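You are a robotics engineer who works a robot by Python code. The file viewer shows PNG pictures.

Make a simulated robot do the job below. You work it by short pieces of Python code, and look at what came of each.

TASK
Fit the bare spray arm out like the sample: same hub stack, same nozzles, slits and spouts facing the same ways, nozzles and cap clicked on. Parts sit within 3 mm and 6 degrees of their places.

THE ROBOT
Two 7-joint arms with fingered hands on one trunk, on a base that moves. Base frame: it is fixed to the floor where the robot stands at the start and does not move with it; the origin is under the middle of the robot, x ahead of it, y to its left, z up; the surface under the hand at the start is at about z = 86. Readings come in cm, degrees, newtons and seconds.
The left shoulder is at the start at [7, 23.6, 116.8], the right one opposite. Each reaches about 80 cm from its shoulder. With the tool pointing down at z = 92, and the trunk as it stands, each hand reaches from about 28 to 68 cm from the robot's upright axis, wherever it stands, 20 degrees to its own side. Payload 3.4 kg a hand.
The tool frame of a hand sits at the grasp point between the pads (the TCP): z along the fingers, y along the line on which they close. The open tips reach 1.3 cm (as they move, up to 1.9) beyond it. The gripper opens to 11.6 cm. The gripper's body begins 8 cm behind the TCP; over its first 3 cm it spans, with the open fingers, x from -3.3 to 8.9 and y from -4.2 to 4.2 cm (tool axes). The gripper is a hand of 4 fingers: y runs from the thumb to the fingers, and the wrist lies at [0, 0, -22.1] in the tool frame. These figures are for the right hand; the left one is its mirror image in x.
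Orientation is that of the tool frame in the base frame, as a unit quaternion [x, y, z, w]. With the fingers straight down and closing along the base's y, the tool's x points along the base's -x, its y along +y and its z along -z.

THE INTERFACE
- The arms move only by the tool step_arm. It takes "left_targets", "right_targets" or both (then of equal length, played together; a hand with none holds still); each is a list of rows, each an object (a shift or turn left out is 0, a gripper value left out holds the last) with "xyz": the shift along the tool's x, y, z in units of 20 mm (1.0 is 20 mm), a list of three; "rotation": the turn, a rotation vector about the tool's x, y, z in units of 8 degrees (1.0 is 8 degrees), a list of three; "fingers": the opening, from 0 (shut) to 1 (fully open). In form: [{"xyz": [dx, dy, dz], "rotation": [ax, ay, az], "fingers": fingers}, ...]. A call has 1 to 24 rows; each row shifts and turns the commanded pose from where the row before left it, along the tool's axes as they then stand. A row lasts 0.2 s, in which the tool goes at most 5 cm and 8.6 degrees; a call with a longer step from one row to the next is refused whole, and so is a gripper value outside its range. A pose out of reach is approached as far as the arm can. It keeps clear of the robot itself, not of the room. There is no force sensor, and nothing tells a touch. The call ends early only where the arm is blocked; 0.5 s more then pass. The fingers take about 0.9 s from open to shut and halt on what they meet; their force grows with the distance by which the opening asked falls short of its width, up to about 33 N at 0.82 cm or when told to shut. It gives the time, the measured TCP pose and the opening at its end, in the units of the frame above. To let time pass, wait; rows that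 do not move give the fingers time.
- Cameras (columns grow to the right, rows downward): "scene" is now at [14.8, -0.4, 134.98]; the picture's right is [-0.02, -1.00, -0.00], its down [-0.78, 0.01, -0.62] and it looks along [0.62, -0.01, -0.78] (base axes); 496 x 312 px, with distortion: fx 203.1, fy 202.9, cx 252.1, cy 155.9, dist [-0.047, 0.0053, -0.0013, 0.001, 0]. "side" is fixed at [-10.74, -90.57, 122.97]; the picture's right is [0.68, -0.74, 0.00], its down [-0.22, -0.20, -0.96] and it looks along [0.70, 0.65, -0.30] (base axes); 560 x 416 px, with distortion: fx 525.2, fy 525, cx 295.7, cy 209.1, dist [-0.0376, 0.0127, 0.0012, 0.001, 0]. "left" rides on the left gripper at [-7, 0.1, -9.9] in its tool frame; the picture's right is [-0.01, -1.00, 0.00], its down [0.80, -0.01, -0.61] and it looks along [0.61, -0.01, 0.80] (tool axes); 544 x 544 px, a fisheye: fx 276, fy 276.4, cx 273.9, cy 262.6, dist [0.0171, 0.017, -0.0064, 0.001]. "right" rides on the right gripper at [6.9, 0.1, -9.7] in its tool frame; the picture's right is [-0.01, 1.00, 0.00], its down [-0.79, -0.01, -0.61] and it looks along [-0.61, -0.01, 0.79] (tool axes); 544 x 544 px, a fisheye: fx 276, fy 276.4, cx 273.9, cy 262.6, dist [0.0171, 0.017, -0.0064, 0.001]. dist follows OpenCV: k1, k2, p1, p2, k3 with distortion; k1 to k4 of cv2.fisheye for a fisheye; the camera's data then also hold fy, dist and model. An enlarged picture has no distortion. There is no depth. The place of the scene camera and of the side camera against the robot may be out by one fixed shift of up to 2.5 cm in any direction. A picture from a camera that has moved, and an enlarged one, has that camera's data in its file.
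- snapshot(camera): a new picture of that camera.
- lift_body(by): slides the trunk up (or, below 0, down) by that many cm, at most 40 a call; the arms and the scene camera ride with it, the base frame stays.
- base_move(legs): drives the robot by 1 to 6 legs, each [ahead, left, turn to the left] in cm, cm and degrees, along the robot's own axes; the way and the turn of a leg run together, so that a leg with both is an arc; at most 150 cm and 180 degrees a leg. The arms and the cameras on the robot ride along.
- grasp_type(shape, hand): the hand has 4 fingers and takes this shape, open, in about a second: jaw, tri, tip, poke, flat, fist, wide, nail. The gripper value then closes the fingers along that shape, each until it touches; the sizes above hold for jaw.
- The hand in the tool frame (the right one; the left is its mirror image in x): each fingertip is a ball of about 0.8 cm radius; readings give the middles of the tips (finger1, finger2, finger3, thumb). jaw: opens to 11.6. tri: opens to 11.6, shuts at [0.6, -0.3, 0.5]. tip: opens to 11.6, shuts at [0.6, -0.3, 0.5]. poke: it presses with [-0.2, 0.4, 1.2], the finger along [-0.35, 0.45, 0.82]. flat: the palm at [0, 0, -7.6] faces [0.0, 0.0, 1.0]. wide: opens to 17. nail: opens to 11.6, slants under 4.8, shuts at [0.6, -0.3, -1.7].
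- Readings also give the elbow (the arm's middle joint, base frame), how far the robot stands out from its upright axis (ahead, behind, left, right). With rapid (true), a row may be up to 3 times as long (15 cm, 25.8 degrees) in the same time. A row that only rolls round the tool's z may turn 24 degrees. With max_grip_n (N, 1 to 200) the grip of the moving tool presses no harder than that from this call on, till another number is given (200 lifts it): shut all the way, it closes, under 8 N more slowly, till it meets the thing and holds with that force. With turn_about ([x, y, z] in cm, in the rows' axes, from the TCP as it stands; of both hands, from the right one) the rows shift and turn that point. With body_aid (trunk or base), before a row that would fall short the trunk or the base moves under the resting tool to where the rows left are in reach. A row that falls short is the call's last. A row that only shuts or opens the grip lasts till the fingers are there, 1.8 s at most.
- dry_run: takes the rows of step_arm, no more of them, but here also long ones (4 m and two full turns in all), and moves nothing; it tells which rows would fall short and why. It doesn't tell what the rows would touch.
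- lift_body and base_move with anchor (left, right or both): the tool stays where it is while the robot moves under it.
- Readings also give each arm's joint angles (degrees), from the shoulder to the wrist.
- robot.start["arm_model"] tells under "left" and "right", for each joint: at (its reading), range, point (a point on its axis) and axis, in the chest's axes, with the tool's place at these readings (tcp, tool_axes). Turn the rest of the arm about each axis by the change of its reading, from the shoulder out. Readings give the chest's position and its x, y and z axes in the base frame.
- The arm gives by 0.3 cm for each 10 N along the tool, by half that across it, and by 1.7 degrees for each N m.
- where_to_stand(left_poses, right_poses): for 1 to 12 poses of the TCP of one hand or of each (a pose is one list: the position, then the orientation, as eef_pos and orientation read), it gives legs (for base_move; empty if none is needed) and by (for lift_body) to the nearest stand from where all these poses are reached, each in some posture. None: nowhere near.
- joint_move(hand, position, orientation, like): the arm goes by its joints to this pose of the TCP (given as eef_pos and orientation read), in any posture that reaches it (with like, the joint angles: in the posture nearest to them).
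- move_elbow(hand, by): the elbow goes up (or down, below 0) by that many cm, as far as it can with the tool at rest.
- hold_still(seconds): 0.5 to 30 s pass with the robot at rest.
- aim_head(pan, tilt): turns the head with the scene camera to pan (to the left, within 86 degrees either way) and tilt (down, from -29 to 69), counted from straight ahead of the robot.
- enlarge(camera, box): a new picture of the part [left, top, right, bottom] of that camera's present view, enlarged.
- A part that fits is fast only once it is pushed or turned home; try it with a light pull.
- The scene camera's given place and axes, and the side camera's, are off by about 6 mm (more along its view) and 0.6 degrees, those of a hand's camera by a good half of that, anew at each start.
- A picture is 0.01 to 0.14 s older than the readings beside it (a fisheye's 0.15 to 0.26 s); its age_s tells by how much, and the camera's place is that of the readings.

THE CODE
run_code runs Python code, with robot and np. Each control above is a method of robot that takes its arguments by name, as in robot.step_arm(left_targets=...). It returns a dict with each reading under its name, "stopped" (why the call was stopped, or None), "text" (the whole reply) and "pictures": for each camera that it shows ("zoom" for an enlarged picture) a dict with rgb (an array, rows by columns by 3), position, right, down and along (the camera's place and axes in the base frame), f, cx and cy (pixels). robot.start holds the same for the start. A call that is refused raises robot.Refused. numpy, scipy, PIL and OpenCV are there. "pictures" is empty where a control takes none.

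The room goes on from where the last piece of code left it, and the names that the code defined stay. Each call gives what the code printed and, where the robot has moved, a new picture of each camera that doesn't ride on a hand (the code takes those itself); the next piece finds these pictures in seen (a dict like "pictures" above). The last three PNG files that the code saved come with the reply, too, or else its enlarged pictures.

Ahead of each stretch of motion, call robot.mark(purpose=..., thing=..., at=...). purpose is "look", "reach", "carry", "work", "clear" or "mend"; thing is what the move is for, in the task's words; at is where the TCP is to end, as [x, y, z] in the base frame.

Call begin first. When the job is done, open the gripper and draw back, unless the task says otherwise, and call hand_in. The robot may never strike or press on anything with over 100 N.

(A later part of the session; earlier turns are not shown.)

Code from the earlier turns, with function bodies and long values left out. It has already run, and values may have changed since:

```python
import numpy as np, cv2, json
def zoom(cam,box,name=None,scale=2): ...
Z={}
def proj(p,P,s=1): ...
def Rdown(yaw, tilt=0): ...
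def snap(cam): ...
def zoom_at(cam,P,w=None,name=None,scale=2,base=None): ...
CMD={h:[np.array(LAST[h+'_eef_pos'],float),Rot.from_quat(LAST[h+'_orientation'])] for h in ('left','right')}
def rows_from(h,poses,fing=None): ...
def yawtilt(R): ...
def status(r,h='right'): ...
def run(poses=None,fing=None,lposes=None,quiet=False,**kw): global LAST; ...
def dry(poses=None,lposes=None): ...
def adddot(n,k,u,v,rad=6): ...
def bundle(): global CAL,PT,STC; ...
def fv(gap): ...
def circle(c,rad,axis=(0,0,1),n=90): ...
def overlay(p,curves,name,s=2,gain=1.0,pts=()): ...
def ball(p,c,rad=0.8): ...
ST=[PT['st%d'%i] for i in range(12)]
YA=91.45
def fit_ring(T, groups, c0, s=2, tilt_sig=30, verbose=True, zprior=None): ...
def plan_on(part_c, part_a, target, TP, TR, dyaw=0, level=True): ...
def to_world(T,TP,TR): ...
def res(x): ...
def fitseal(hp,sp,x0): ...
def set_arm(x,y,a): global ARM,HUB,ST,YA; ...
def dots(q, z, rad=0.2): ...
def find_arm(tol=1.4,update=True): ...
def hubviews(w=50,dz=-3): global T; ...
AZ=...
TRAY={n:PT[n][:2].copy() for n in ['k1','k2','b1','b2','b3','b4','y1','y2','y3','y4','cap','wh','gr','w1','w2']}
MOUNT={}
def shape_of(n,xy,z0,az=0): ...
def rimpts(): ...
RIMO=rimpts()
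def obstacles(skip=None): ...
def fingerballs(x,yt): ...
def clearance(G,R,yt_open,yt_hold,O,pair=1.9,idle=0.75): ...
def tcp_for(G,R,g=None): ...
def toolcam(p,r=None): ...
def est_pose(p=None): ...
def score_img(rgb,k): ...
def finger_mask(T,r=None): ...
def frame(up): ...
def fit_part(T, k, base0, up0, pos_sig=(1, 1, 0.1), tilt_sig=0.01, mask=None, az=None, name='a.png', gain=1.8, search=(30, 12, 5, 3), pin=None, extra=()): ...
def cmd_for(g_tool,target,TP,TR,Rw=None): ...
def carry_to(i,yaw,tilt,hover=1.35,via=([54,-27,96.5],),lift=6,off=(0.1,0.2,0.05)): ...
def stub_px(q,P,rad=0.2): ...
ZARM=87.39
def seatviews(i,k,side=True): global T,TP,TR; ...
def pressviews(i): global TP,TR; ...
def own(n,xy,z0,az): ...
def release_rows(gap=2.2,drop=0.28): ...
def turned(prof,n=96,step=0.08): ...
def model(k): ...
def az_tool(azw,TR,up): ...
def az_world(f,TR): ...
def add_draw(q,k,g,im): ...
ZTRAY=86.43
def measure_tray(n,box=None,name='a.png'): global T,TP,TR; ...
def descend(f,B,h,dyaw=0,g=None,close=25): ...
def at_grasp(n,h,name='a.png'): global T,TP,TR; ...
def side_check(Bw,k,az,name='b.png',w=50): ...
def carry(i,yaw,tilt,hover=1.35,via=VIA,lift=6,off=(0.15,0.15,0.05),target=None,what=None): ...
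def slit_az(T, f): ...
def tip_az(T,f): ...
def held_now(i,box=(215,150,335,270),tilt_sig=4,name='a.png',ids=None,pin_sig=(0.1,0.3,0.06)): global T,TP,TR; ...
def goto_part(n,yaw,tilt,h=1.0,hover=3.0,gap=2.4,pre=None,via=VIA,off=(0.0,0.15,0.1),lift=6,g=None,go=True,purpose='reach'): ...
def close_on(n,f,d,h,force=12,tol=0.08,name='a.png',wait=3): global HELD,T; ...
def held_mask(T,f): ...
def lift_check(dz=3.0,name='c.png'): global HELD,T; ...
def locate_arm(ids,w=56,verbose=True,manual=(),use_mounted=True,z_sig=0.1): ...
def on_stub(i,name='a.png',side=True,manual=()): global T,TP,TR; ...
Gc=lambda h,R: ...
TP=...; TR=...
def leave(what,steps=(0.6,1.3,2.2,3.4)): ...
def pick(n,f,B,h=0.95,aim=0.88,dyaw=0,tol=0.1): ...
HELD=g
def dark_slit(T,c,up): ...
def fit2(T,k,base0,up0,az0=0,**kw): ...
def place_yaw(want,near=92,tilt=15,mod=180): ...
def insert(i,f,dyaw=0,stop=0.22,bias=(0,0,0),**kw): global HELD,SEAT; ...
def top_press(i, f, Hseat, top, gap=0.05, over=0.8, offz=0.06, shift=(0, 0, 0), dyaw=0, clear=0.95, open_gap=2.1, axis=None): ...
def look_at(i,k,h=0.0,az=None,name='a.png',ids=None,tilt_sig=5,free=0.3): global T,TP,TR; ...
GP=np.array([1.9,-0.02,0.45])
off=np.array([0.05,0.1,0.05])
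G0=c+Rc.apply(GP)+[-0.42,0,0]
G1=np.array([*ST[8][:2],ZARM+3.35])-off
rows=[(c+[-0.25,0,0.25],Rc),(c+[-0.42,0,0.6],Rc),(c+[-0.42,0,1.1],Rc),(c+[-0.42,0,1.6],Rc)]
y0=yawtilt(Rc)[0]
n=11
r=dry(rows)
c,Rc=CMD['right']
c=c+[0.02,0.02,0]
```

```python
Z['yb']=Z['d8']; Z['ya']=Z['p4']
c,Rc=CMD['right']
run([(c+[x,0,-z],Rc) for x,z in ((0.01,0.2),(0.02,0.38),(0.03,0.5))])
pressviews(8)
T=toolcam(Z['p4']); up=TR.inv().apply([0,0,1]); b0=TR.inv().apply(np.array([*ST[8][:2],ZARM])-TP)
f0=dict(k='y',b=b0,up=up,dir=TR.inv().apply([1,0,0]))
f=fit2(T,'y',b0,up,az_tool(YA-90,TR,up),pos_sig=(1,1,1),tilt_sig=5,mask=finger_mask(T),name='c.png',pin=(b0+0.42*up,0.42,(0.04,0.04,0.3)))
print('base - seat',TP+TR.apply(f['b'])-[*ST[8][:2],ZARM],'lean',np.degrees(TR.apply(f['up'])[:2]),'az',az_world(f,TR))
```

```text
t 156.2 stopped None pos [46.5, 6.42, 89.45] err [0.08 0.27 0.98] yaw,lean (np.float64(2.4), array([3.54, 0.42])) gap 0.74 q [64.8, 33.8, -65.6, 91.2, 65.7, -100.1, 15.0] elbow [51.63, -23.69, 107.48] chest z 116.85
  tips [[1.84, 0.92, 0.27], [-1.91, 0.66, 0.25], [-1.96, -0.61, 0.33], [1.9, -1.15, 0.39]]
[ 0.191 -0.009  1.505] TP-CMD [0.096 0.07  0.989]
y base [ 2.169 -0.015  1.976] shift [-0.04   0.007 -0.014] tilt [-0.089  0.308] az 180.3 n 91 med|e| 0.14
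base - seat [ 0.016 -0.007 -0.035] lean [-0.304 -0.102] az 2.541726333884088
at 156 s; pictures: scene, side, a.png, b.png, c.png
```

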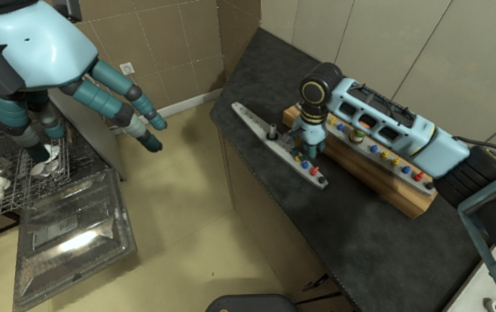

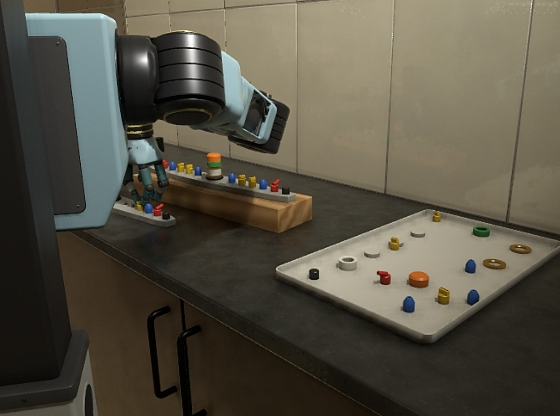

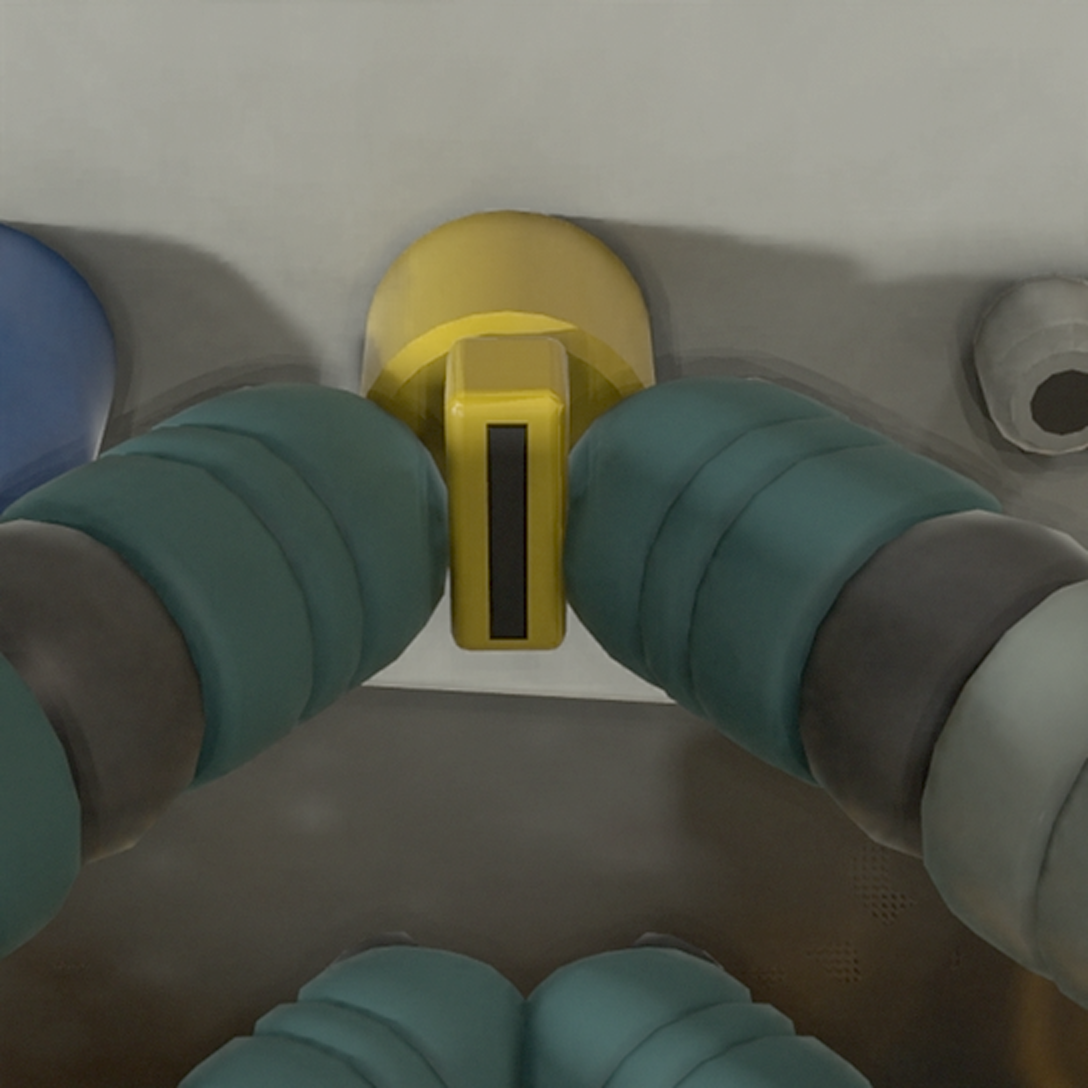

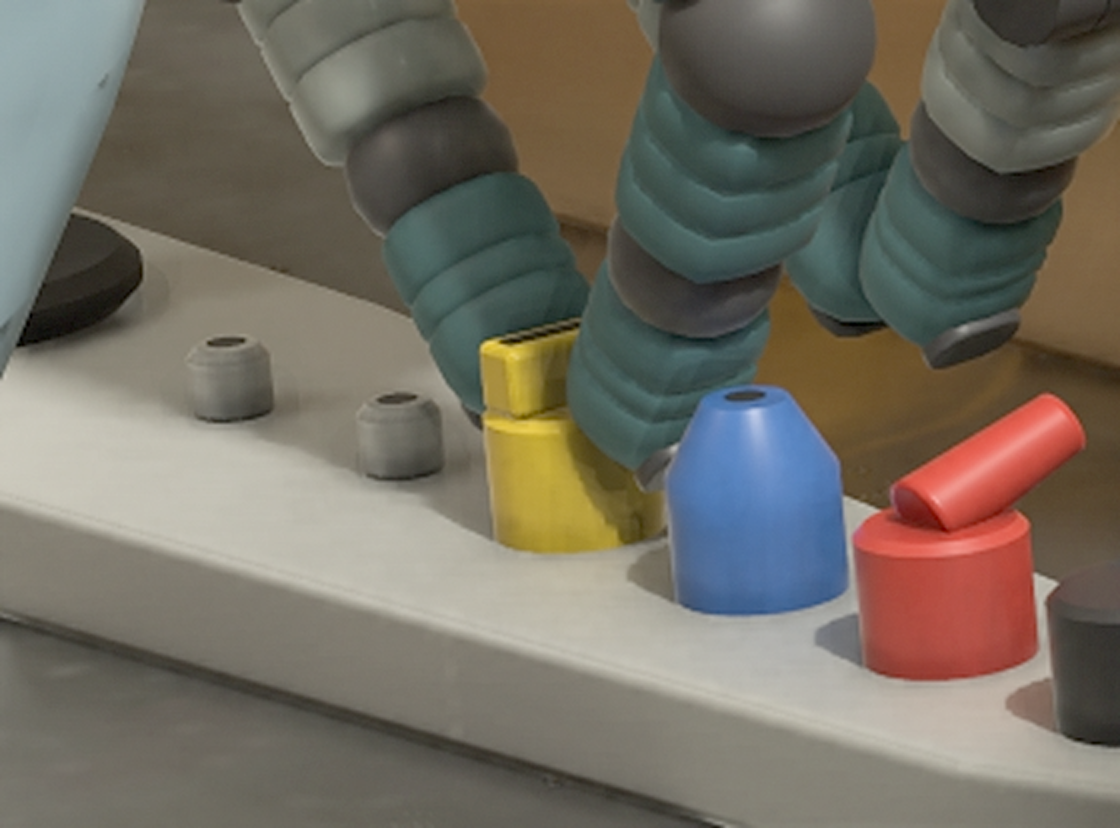

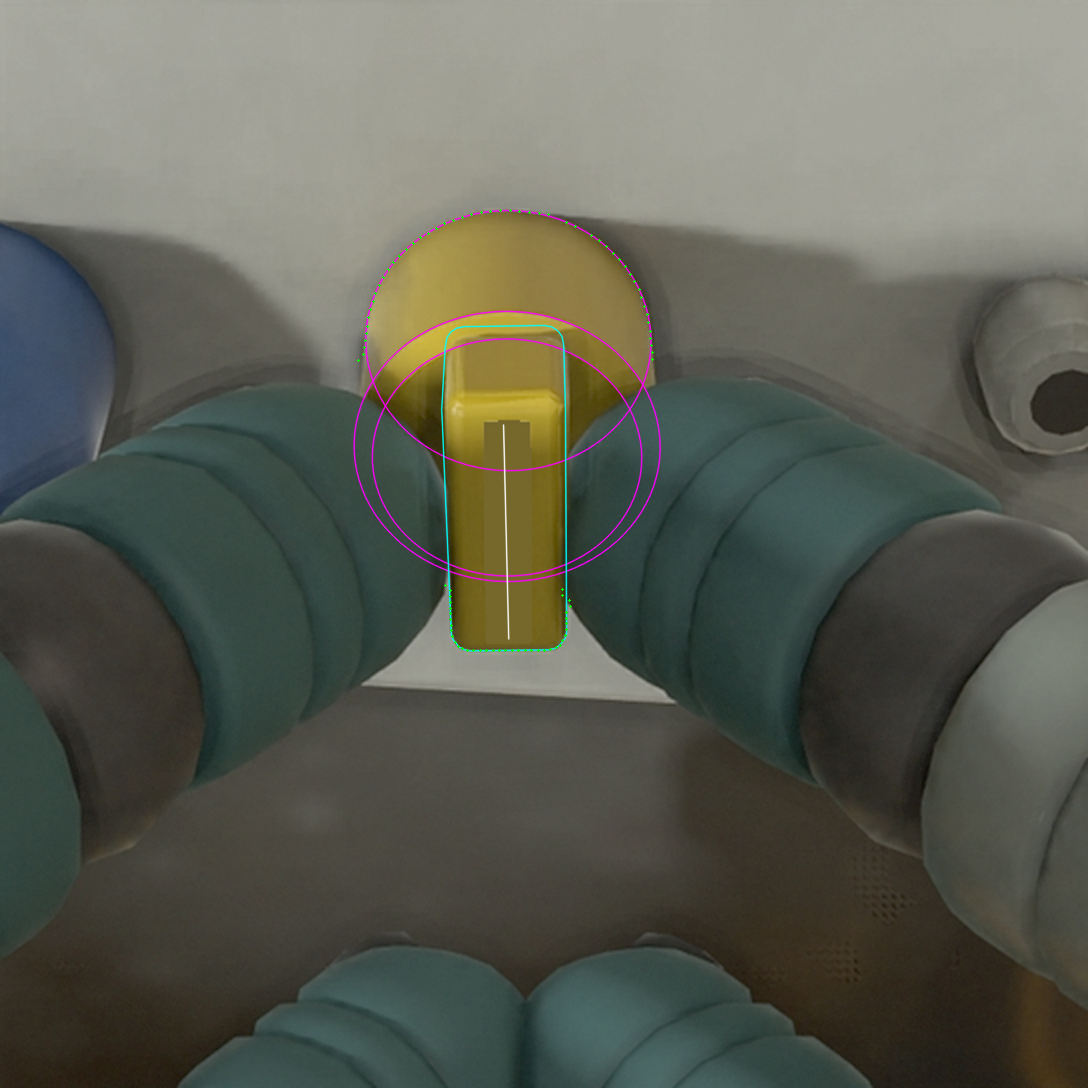

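```python
MOUNT[8]='y3'; del TRAY['y3']
for n in ('y4','y2'):
    O=obstacles(n)
    for yaw in (-15,-5,5,15,25,35,45):
        print(n,yaw,[(t,h,clearance([*TRAY[n],ZTRAY+h],Rdown(yaw,t),1.85,1.5,O)) for t,h in ((10,1.0),(15,1.0),(20,1.0))])
O=obstacles(7)
print([(py,clearance([*ST[7][:2],ZARM+1.2],Rdown(py,15),1.85,1.5,O)) for py in (-70,-60,-50,-40,-30,-20,-10,2)])
print([(o[1].round(1)) for o in RIMO if np.linalg.norm(o[1]-TRAY['y4'])<4.2],RIMO[0])
print(robot.start['arm_model']['right'])
```

```text
y4 -15 [(10, 1.0, (0.01, 'rim')), (15, 1.0, (-0.02, 'rim')), (20, 1.0, (-0.05, 'rim'))]
y4 -5 [(10, 1.0, (-0.01, 'rim')), (15, 1.0, (-0.02, 'rim')), (20, 1.0, (-0.05, 'rim'))]
y4 5 [(10, 1.0, (0.03, 'rim')), (15, 1.0, (0.04, 'rim')), (20, 1.0, (0.03, 'rim'))]
y4 15 [(10, 1.0, (-0.28, 'rim')), (15, 1.0, (-0.19, 'rim')), (20, 1.0, (0.01, 'rim'))]
y4 25 [(10, 1.0, (-0.71, 'rim')), (15, 1.0, (-0.39, 'rim')), (20, 1.0, (-0.24, 'rim'))]
y4 35 [(10, 1.0, (-0.71, 'rim')), (15, 1.0, (-0.39, 'rim')), (20, 1.0, (-0.28, 'rim'))]
y4 45 [(10, 1.0, (-0.71, 'rim')), (15, 1.0, (-0.46, 'rim')), (20, 1.0, (-0.42, 'rim'))]
y2 -15 [(10, 1.0, (-0.43, 'ped')), (15, 1.0, (-0.43, 'ped')), (20, 1.0, (-0.43, 'ped'))]
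y2 -5 [(10, 1.0, (-0.21, 'ped')), (15, 1.0, (-0.21, 'ped')), (20, 1.0, (-0.21, 'ped'))]
y2 5 [(10, 1.0, (0.02, 'ped')), (15, 1.0, (0.02, 'ped')), (20, 1.0, (0.02, 'ped'))]
y2 15 [(10, 1.0, (0.14, 'ped')), (15, 1.0, (0.25, 'ped')), (20, 1.0, (0.25, 'ped'))]
y2 25 [(10, 1.0, (0.2, 'ped')), (15, 1.0, (0.42, 'ped')), (20, 1.0, (0.47, 'ped'))]
y2 35 [(10, 1.0, (0.15, 'ped')), (15, 1.0, (0.29, 'ped')), (20, 1.0, (0.29, 'ped'))]
y2 45 [(10, 1.0, (0.07, 'ped')), (15, 1.0, (0.07, 'ped')), (20, 1.0, (0.07, 'ped'))]
[(-70, (-0.34, 'y3')), (-60, (-0.27, 'y3')), (-50, (-0.08, 'y3')), (-40, (0.21, 'y3')), (-30, (0.14, 'y3')), (-20, (-0.13, 'y3')), (-10, (-0.45, 'y3')), (2, (-0.58, 'y3'))]
[array([ 84.9, -39.1]), array([ 84.6, -39.1]), array([ 84.4, -39.1]), array([ 84.1, -39.1]), array([ 83.9, -39.1]), array([ 83.6, -39.1]), array([ 83.4, -39.1]), array([ 83.1, -39. ]), array([ 82.9, -39. ]), array([ 82.6, -39. ]), array([ 82.4, -39. ]), array([ 82.1, -39. ]), array([ 81.9, -39. ]), array([ 81.6, -39. ]), array([ 81.4, -38.9]), array([ 81.1, -38.9]), array([ 80.9, -38.9]), array([ 80.6, -38.9]), array([ 84.5, -46. ]), array([ 84.5, -45.7]), array([ 84.5, -45.5]), array([ 84.5, -45.2]), array([ 84.6, -45. ]), array([ 84.6, -44.7]), array([ 84.6, -44.5]), array([ 84.6, -44.2]), array([ 84.6, -44. ]), array([ 84.6, -43.7]), array([ 84.6, -43.5]), array([ 84.7, -43.2]), array([ 84.7, -43. ]), array([ 84.7, -42.7]), array([ 84.7, -42.5]), array([ 84.7, -42.2]), array([ 84.7, -42. ]), array([ 84.7, -41.7]), array([ 84.8, -41.5]), array([ 84.8, -41.2]), array([ 84.8, -41. ]), array([ 84.8, -40.7]), array([ 84.8, -40.5]), array([ 84.8, -40.2]), array([ 84.8, -40. ]), array([ 84.9, -39.7]), array([ 84.9, -39.5]), array([ 84.9, -39.2])] ('c', array([ 83.3, -66.7]), 0.25, 86, 88.0, 'rim')
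{'at': [24.0, 98.49, 3.73, 101.1, 104.15, -115.41, -77.24], 'range': [[-66.0, 170.0], [-23.0, 147.0], [-147.0, 147.0], [2.0, 144.0], [-164.0, 164.0], [-115.0, 115.0], [-172.0, 172.0]], 'point': [[6.75, -16.7, 0.06], [6.75, -23.39, 0.07], [6.25, -31.5, 1.19], [7.63, -50.4, 5.14], [16.49, -51.23, 9.98], [34.65, -47.08, 18.88], [34.66, -47.1, 13.38]], 'axis': [[0.0, -1.0, 0.0019], [-0.9127, -0.0008, -0.4086], [-0.0604, -0.9888, 0.1367], [-0.4627, 0.1491, 0.8739], [0.8796, 0.2006, 0.4314], [0.2208, -0.9753, 0.0035], [0.0032, -0.0028, -1.0]], 'slides': [False, False, False, False, False, False, False], 'tcp': [34.72, -47.15, -3.26], 'tool_axes': [[-1.0, 0.0, -0.0032], [0.0, 1.0, -0.0028], [0.0032, -0.0028, -1.0]]}
at 156 s; pictures: none, as the robot has not moved
```

```python
c,Rc=CMD['right']
robot.mark(purpose='clear',thing='yellow slit nozzle',at=[float(x) for x in c+[0,0,4]])
pre=([(c+[-0.05,0,z],Rc) for z in (0.35,0.7,1.0,1.6,2.6,3.9)],[fv(1.1),fv(1.1),None,None,None,None])
ok=goto_part('y4',5,15,h=0.95,gap=2.1,pre=pre,lift=3,off=(0.05,0.05,0.1))
if ok:
    f,B=measure_tray('y4'); print('slit az',az_world({'dir':slit_az(T,f)[0]},TR))
    b=snap('right'); Bw=to_world(toolcam(b),TP,TR); u,v=proj(Bw,B)[0]
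    q=to_world(toolcam(zoom('right',[int(u-110),int(v-90),int(u+110),int(v+130)])),TP,TR)
    overlay(q,[(np.array([[*o[1],88.0] for o in RIMO if np.linalg.norm(o[1]-TRAY['y4'])<7 and o[1][1]>-39.3]),(255,0,0)),(np.array([[*o[1],88.0] for o in RIMO if np.linalg.norm(o[1]-TRAY['y4'])<7 and o[1][1]<-39.3]),(255,0,0))],'b.png',gain=1.5)
    Z['d8']=zoom_at('side',ST[8]+[0,0,.5],50); overlay(Z['d8'],[],'c.png',gain=1.6)
    find_arm()
```

```text
t 162.8 stopped None pos [84.04, -42.4, 91.36] err [-0.02  0.07  0.03] yaw,lean (np.float64(5.1), array([14.72,  1.22])) gap 2.2 q [66.1, 103.1, -81.2, 70.8, 94.5, -64.1, -69.3] elbow [49.63, -52.42, 118.78] chest z 116.86
  tips [[1.87, 1.77, 0.38], [-1.93, 1.93, 0.36], [-1.93, -1.9, 0.43], [1.9, -1.91, 0.49]]
y base [2.785 0.186 4.349] shift [-0.004 -0.011  0.019] tilt [ 0. -0.] az -132.7 n 138 med|e| 0.16
y4 at [ 82.509 -42.416  86.494] az 52.4 TP-CMD [0.03  0.026 0.084]
slit az 52.56717816213985
arm [44.    17.525  2.281] from stubs [0, 1, 2, 3, 4, 5, 6, 7] median res 0.012
at 163 s; pictures: scene, side, a.png, b.png, c.png
```

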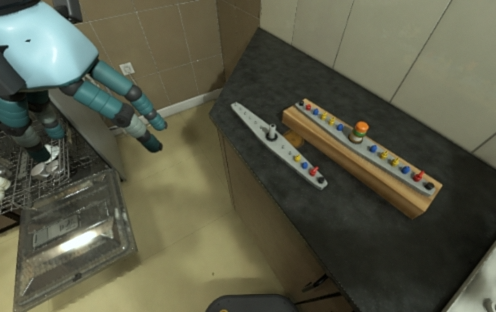

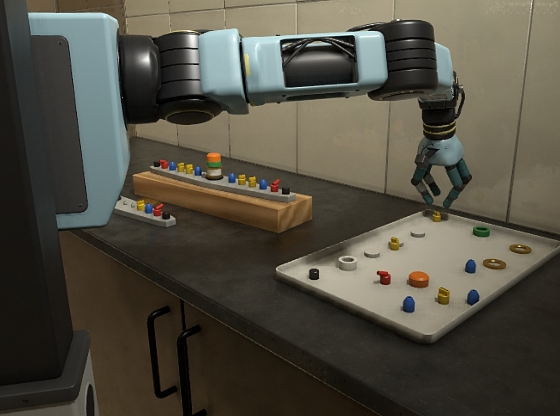

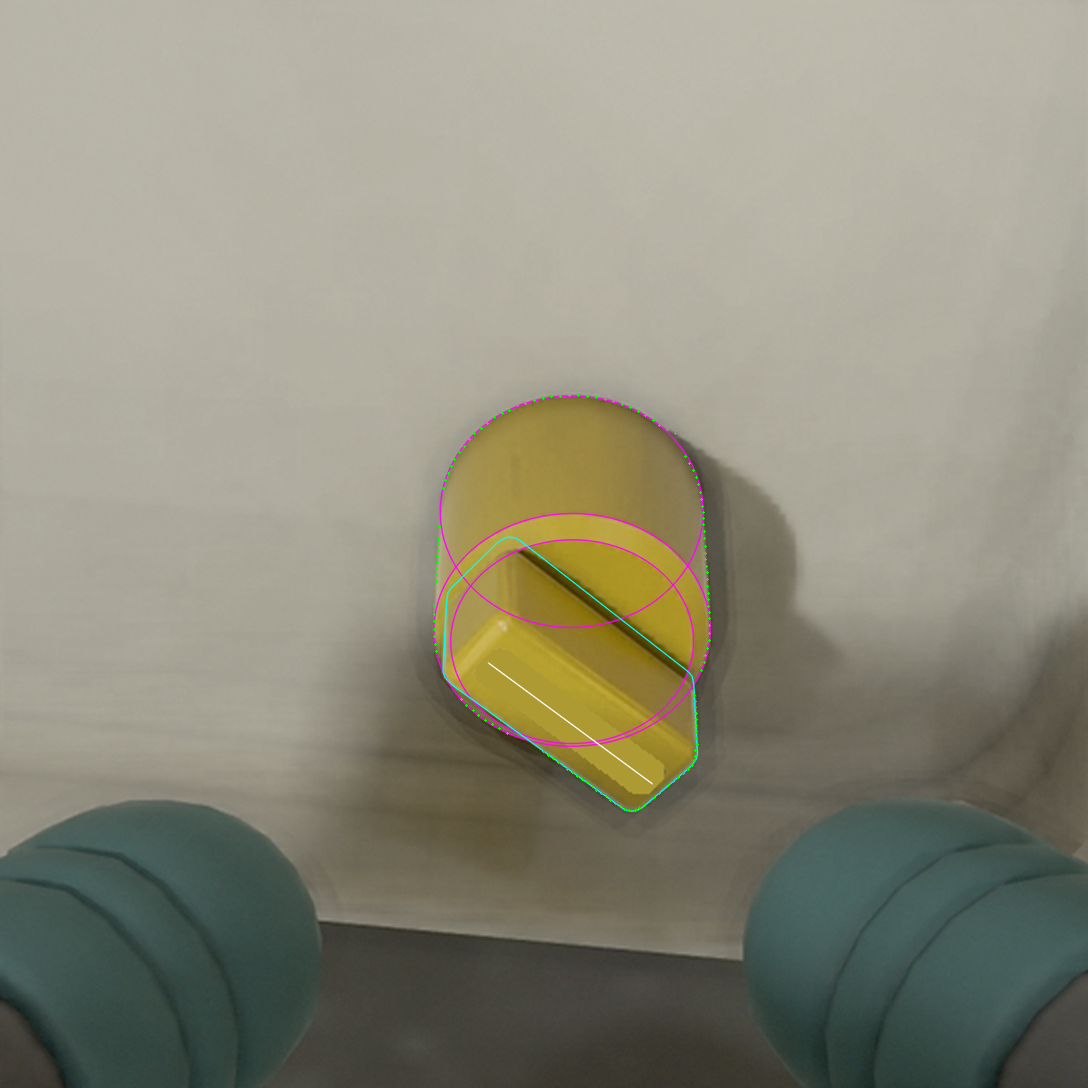

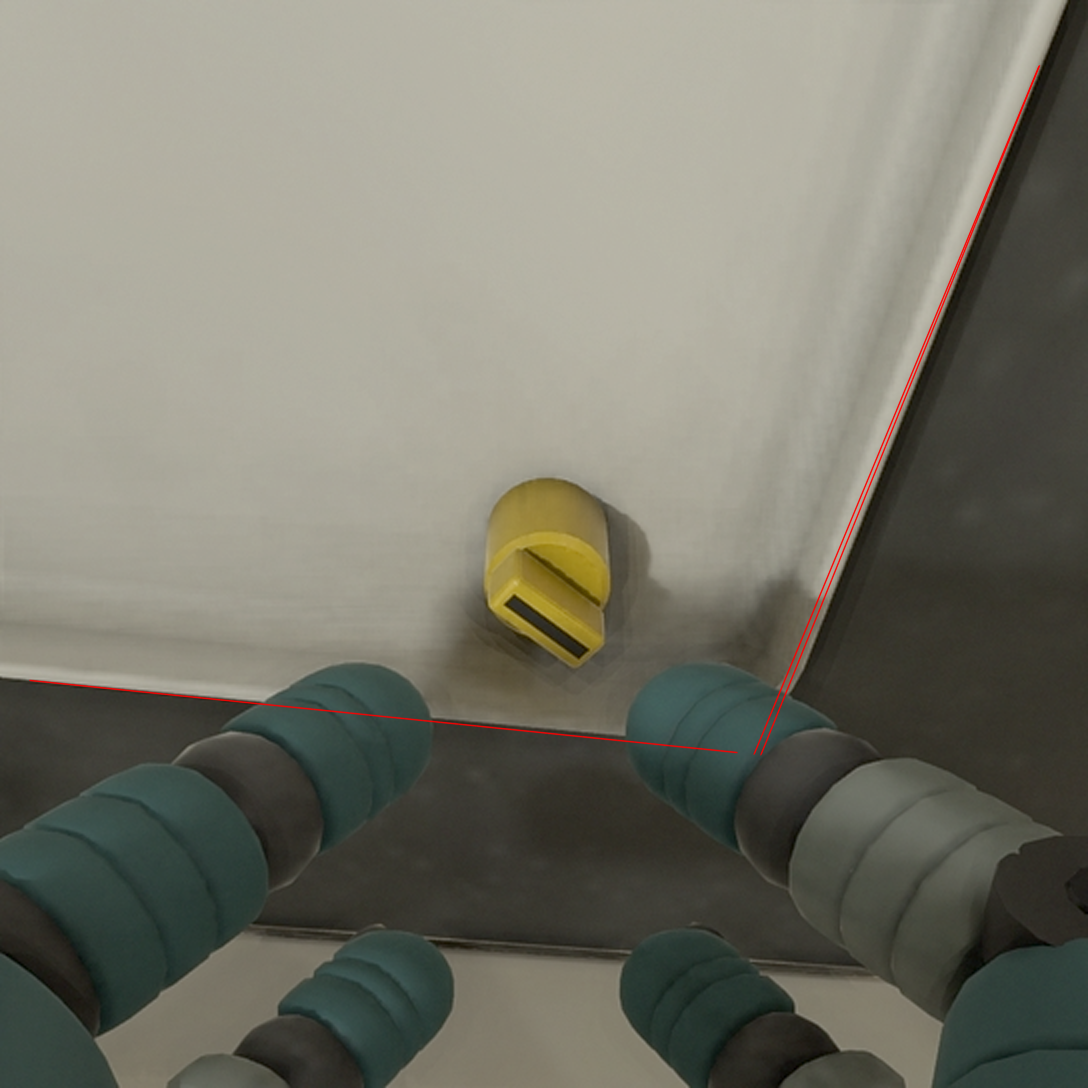

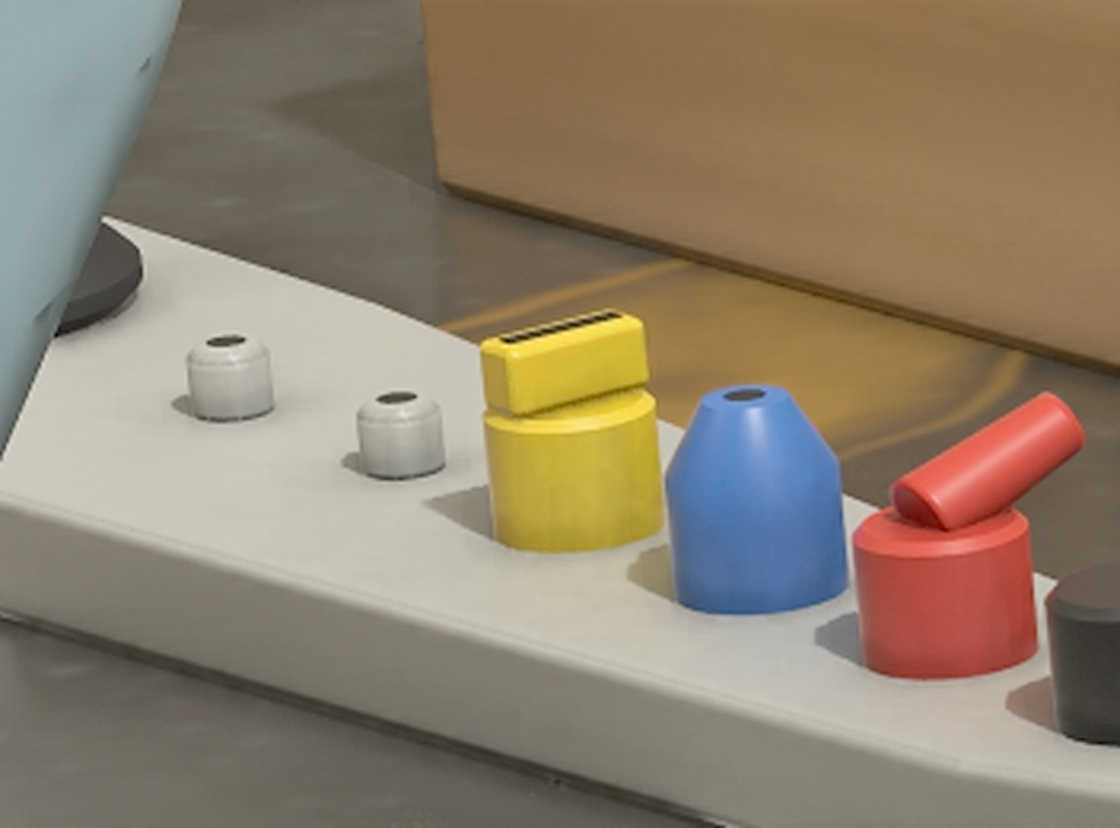

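```python
GT=np.array([1.92,0.0,0.57]); AZ['y4']=52.5
descend(f,B+[0,-0.1,0],0.88)
f,d=at_grasp('y4',0.95,name='b.png')
print(f['err'])
```

```text
t 164.2 stopped None pos [84.23, -42.16, 88.35] err [0.05 0.23 0.02] yaw,lean (np.float64(5.1), array([14.72,  1.22])) gap 2.2 q [64.4, 101.2, -84.8, 69.4, 96.4, -59.1, -69.3] elbow [50.41, -51.85, 118.2] chest z 116.86
  tips [[1.87, 1.77, 0.38], [-1.93, 1.93, 0.36], [-1.93, -1.9, 0.43], [1.9, -1.91, 0.49]]
y base [ 2.14  -0.069  1.711] shift [-0.15  -0.014 -0.121] tilt [-0. -0.] az -132.4 n 148 med|e| 0.27
pinch rel. base [ 0.081 -0.071  1.159] az 52.6
0.37756963960331347
at 164 s; pictures: scene, side, b.png
```

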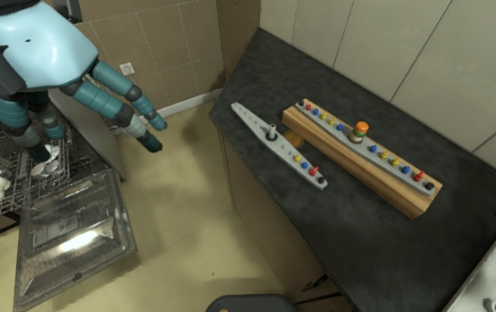

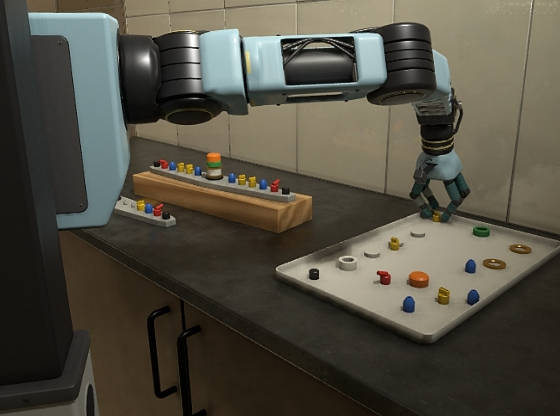

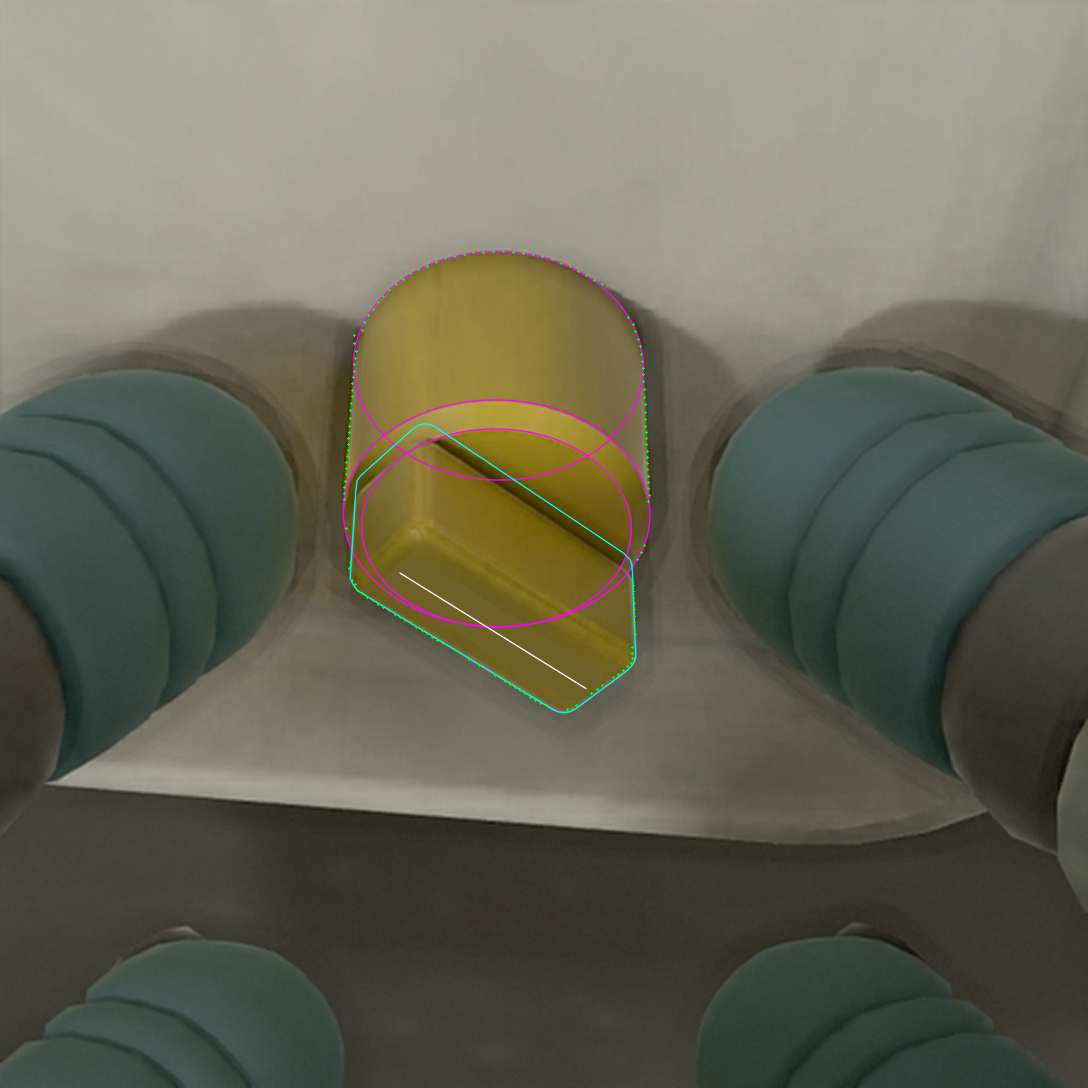

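```python
close_on('y4',f,d,1.02,force=10)
ok=HELD['h']<1.1 and lift_check()
print(ok, HELD['b'], frame(HELD['up']).T@(GT-HELD['b']))
```

```text
t 166.4 stopped None pos [84.22, -42.4, 88.33] err [-0.05  0.05  0.13] yaw,lean (np.float64(5.1), array([14.61,  1.22])) gap 0.86 q [64.4, 101.0, -85.0, 69.0, 96.6, -58.9, -69.6] elbow [50.4, -51.76, 118.17] chest z 116.86
  tips [[1.88, 1.42, 0.39], [-1.94, 0.47, 0.37], [-1.88, -0.59, 0.44], [1.9, -1.39, 0.4]]
y base [2.156 0.058 1.326] shift [ 0.13  -0.004  0.105] tilt [ 0.364 -0.775] az -134.6 n 130 med|e| 0.36
held: pinch rel. base [-0.022  0.062  0.791]
y base [2.138 0.06  1.309] shift [-0.015  0.001  0.024] tilt [0.535 0.13 ] az -134.7 n 117 med|e| 0.11
tip distance 2.63 moved 0.02
True [2.138 0.06  1.309] [-0.012  0.071  0.769]
at 168 s; pictures: scene, side, a.png, c.png
```

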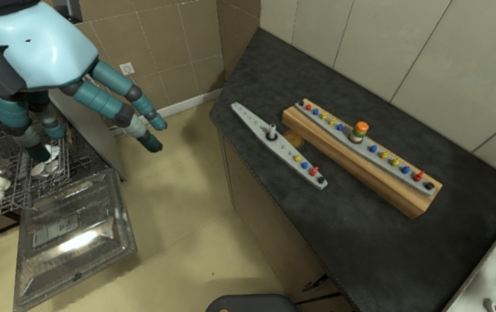

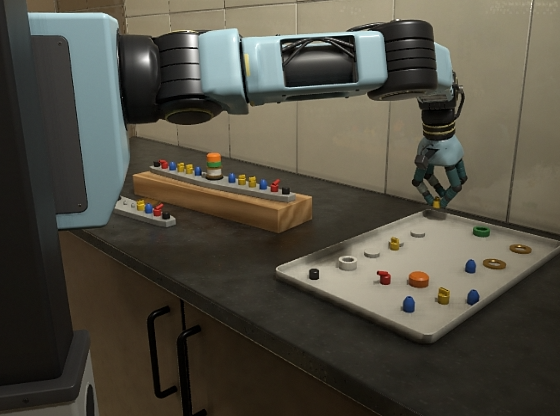

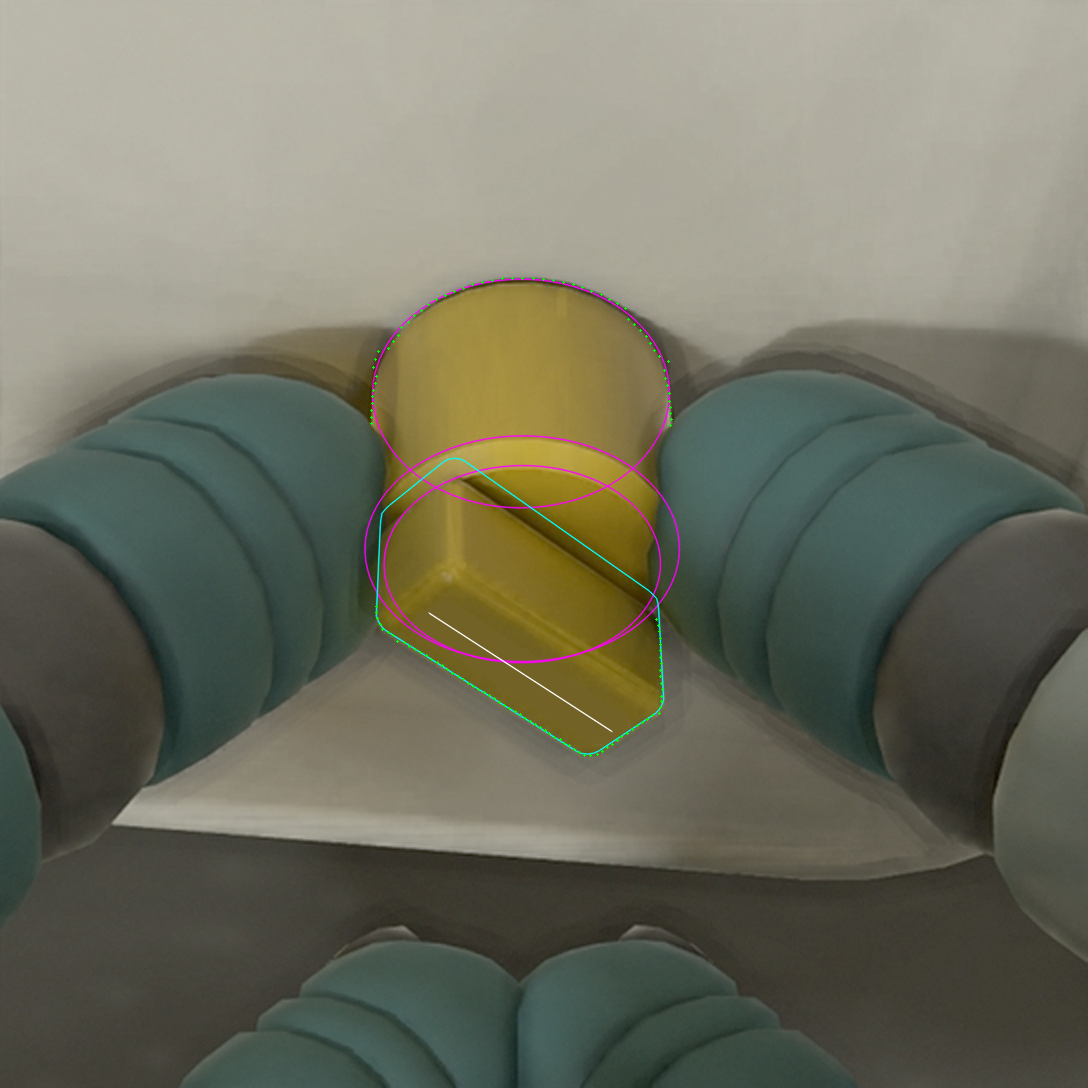

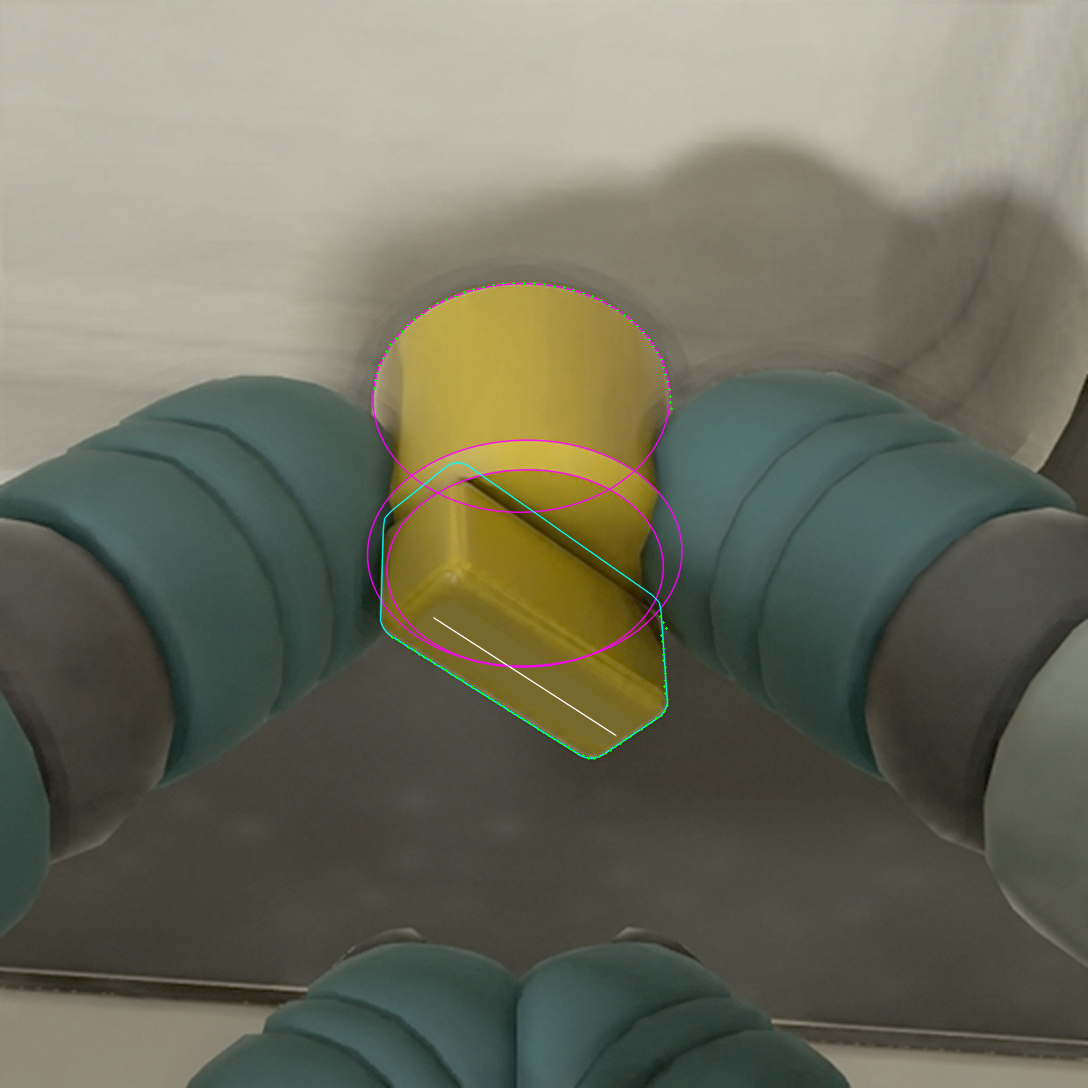

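```python
py=place_yaw(YA-90,near=135); O=obstacles(7); print('place yaw',py,clearance([*ST[7][:2],ZARM+1.15],Rdown(py,15),1.85,1.45,O))
if carry(7,py,15,hover=1.35,lift=3.5,off=(0.05,0.08,0.08)):
    f=held_now(7)
```

```text
place yaw 137.03930359287244 (0.44, 'y3')
t 173.4 stopped None pos [43.04, 10.35, 91.28] err [-0.02  0.08  0.08] yaw,lean (np.float64(137.35), array([-10.67,  10.14])) gap 0.81 q [73.9, 36.7, -74.9, 88.8, 84.4, -81.8, -120.8] elbow [53.21, -23.48, 110.98] chest z 116.78
  tips [[1.88, 1.42, 0.39], [-1.94, 0.47, 0.37], [-1.88, -0.59, 0.44], [1.95, -1.21, 0.41]]
marks [(2, 1141.62, 0.94), (3, 3.15, 0.98), (4, 2.19, 0.98), (7, 0.95, 0.29), (8, 'y', 0.23), (9, 'b', 0.51), (10, 'r', 0.46), (11, 'k', 0.58)] used [(7, 0.001), (8, 0.002), (9, 0.004), (10, 0.015), (11, 0.008)] dpose [-0.     0.094 -0.031  0.005 -0.004  0.229]
y base [2.114 0.049 1.309] shift [-0.019  0.013  0.   ] tilt [0.197 0.48 ] az -135.0 n 115 med|e| 0.15
outline az -178.2 slit offset [ 0.137 -0.003  0.   ] size [0.357 1.324]
base - stub top [-0.164  0.116  1.345] axis lean deg [-0.886 -0.765] az -178.3 want 2.3 pinch h 0.76 TP-CMD [-0.109  0.169  0.068]
at 173 s; pictures: scene, side, a.png
```

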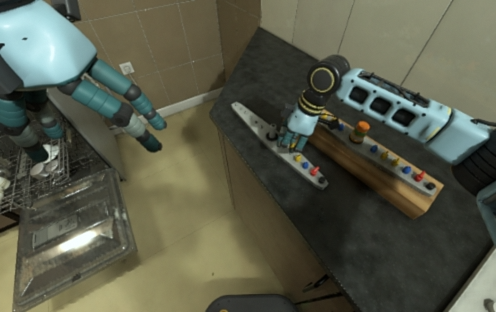

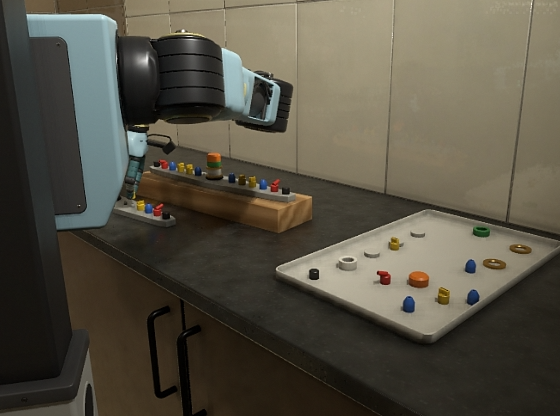

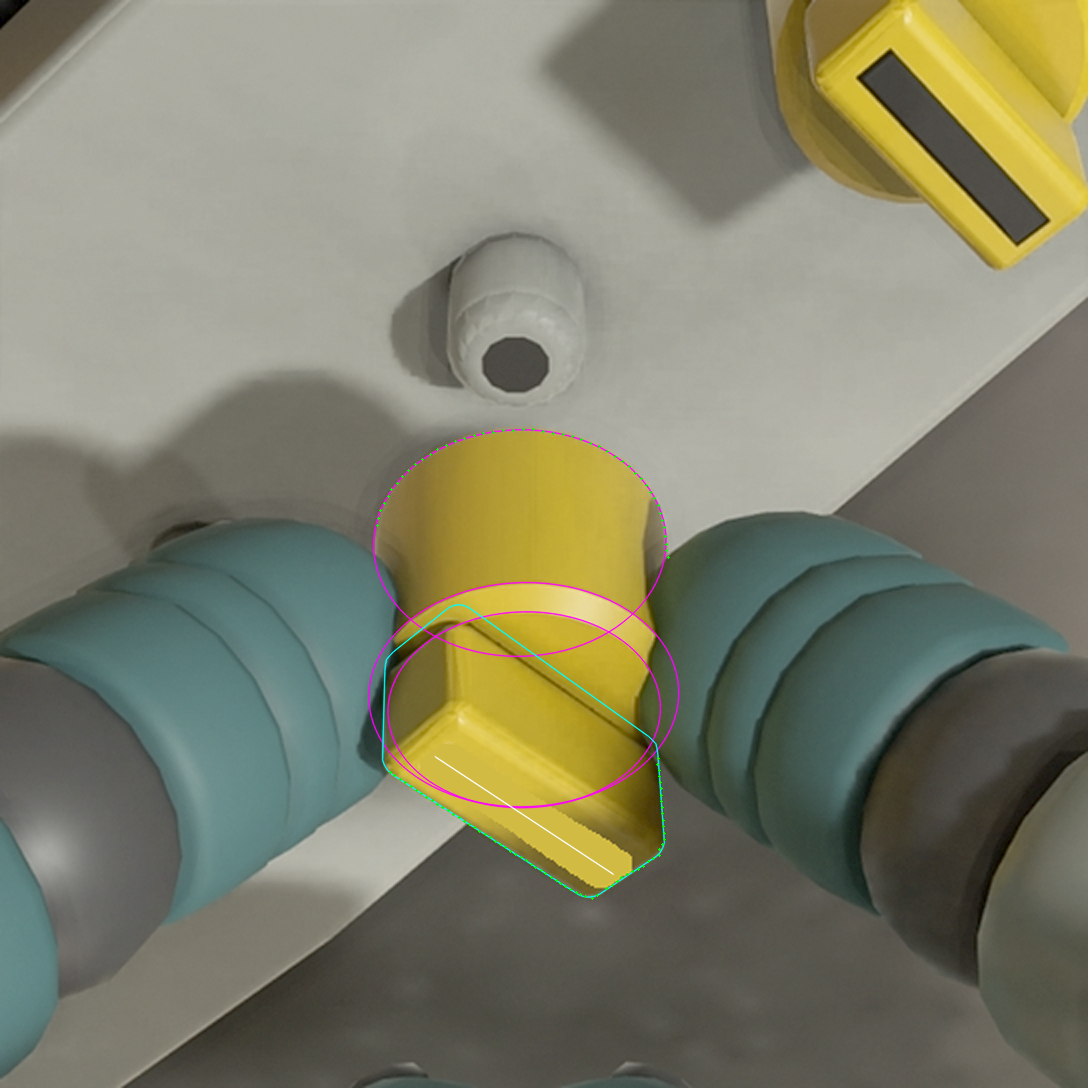

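```python
insert(7,f,dyaw=0.5,stop=0.18)
f=on_stub(7)
```

```text
t 175.0 stopped None pos [43.04, 10.25, 89.64] err [-0.18  0.1   0.33] yaw,lean (np.float64(137.83), array([-10.72,  10.1 ])) gap 0.8 q [72.2, 36.8, -75.5, 88.1, 83.3, -80.1, -122.3] elbow [52.84, -23.84, 110.17] chest z 116.79
  tips [[1.88, 1.42, 0.39], [-1.94, 0.47, 0.37], [-1.88, -0.59, 0.44], [1.84, -1.28, 0.41]]
Traceback (most recent call last):
  File "code113", line 2, in <module>
    f=on_stub(7)
  File "code76", line 10, in on_stub
    TP,TR=locate_arm([j for j in range(12) if j!=i and abs(j-i)<9],verbose=False); T=toolcam(zoom('right',[215,165,335,285])); k=HELD['k']
          ~~~~~~~~~~^^^^^^^^^^^^^^^^^^^^^^^^^^^^^^^^^^^^^^^^^^^^^^^^^^^^^^^^^^^^^
  File "code75", line 9, in locate_arm
    ww=45; v=max(v,ww); p=toolcam(zoom('right',[int(u-ww),int(v-ww),int(u+ww),int(v+ww)])); up=R0_.inv().apply([0,0,1]); k=MOUNT[i][0]
                                  ~~~~^^^^^^^^^^^^^^^^^^^^^^^^^^^^^^^^^^^^^^^^^^^^^^^^^^^
  File "code2", line 3, in zoom
    r=robot.enlarge(camera=cam,box=box); p=r['pictures']['zoom']
Refused: 547 is not a number from 0 to 544
at 175 s; pictures: scene, side, 707_zoom.png, 708_zoom.png, 709_zoom.png
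```

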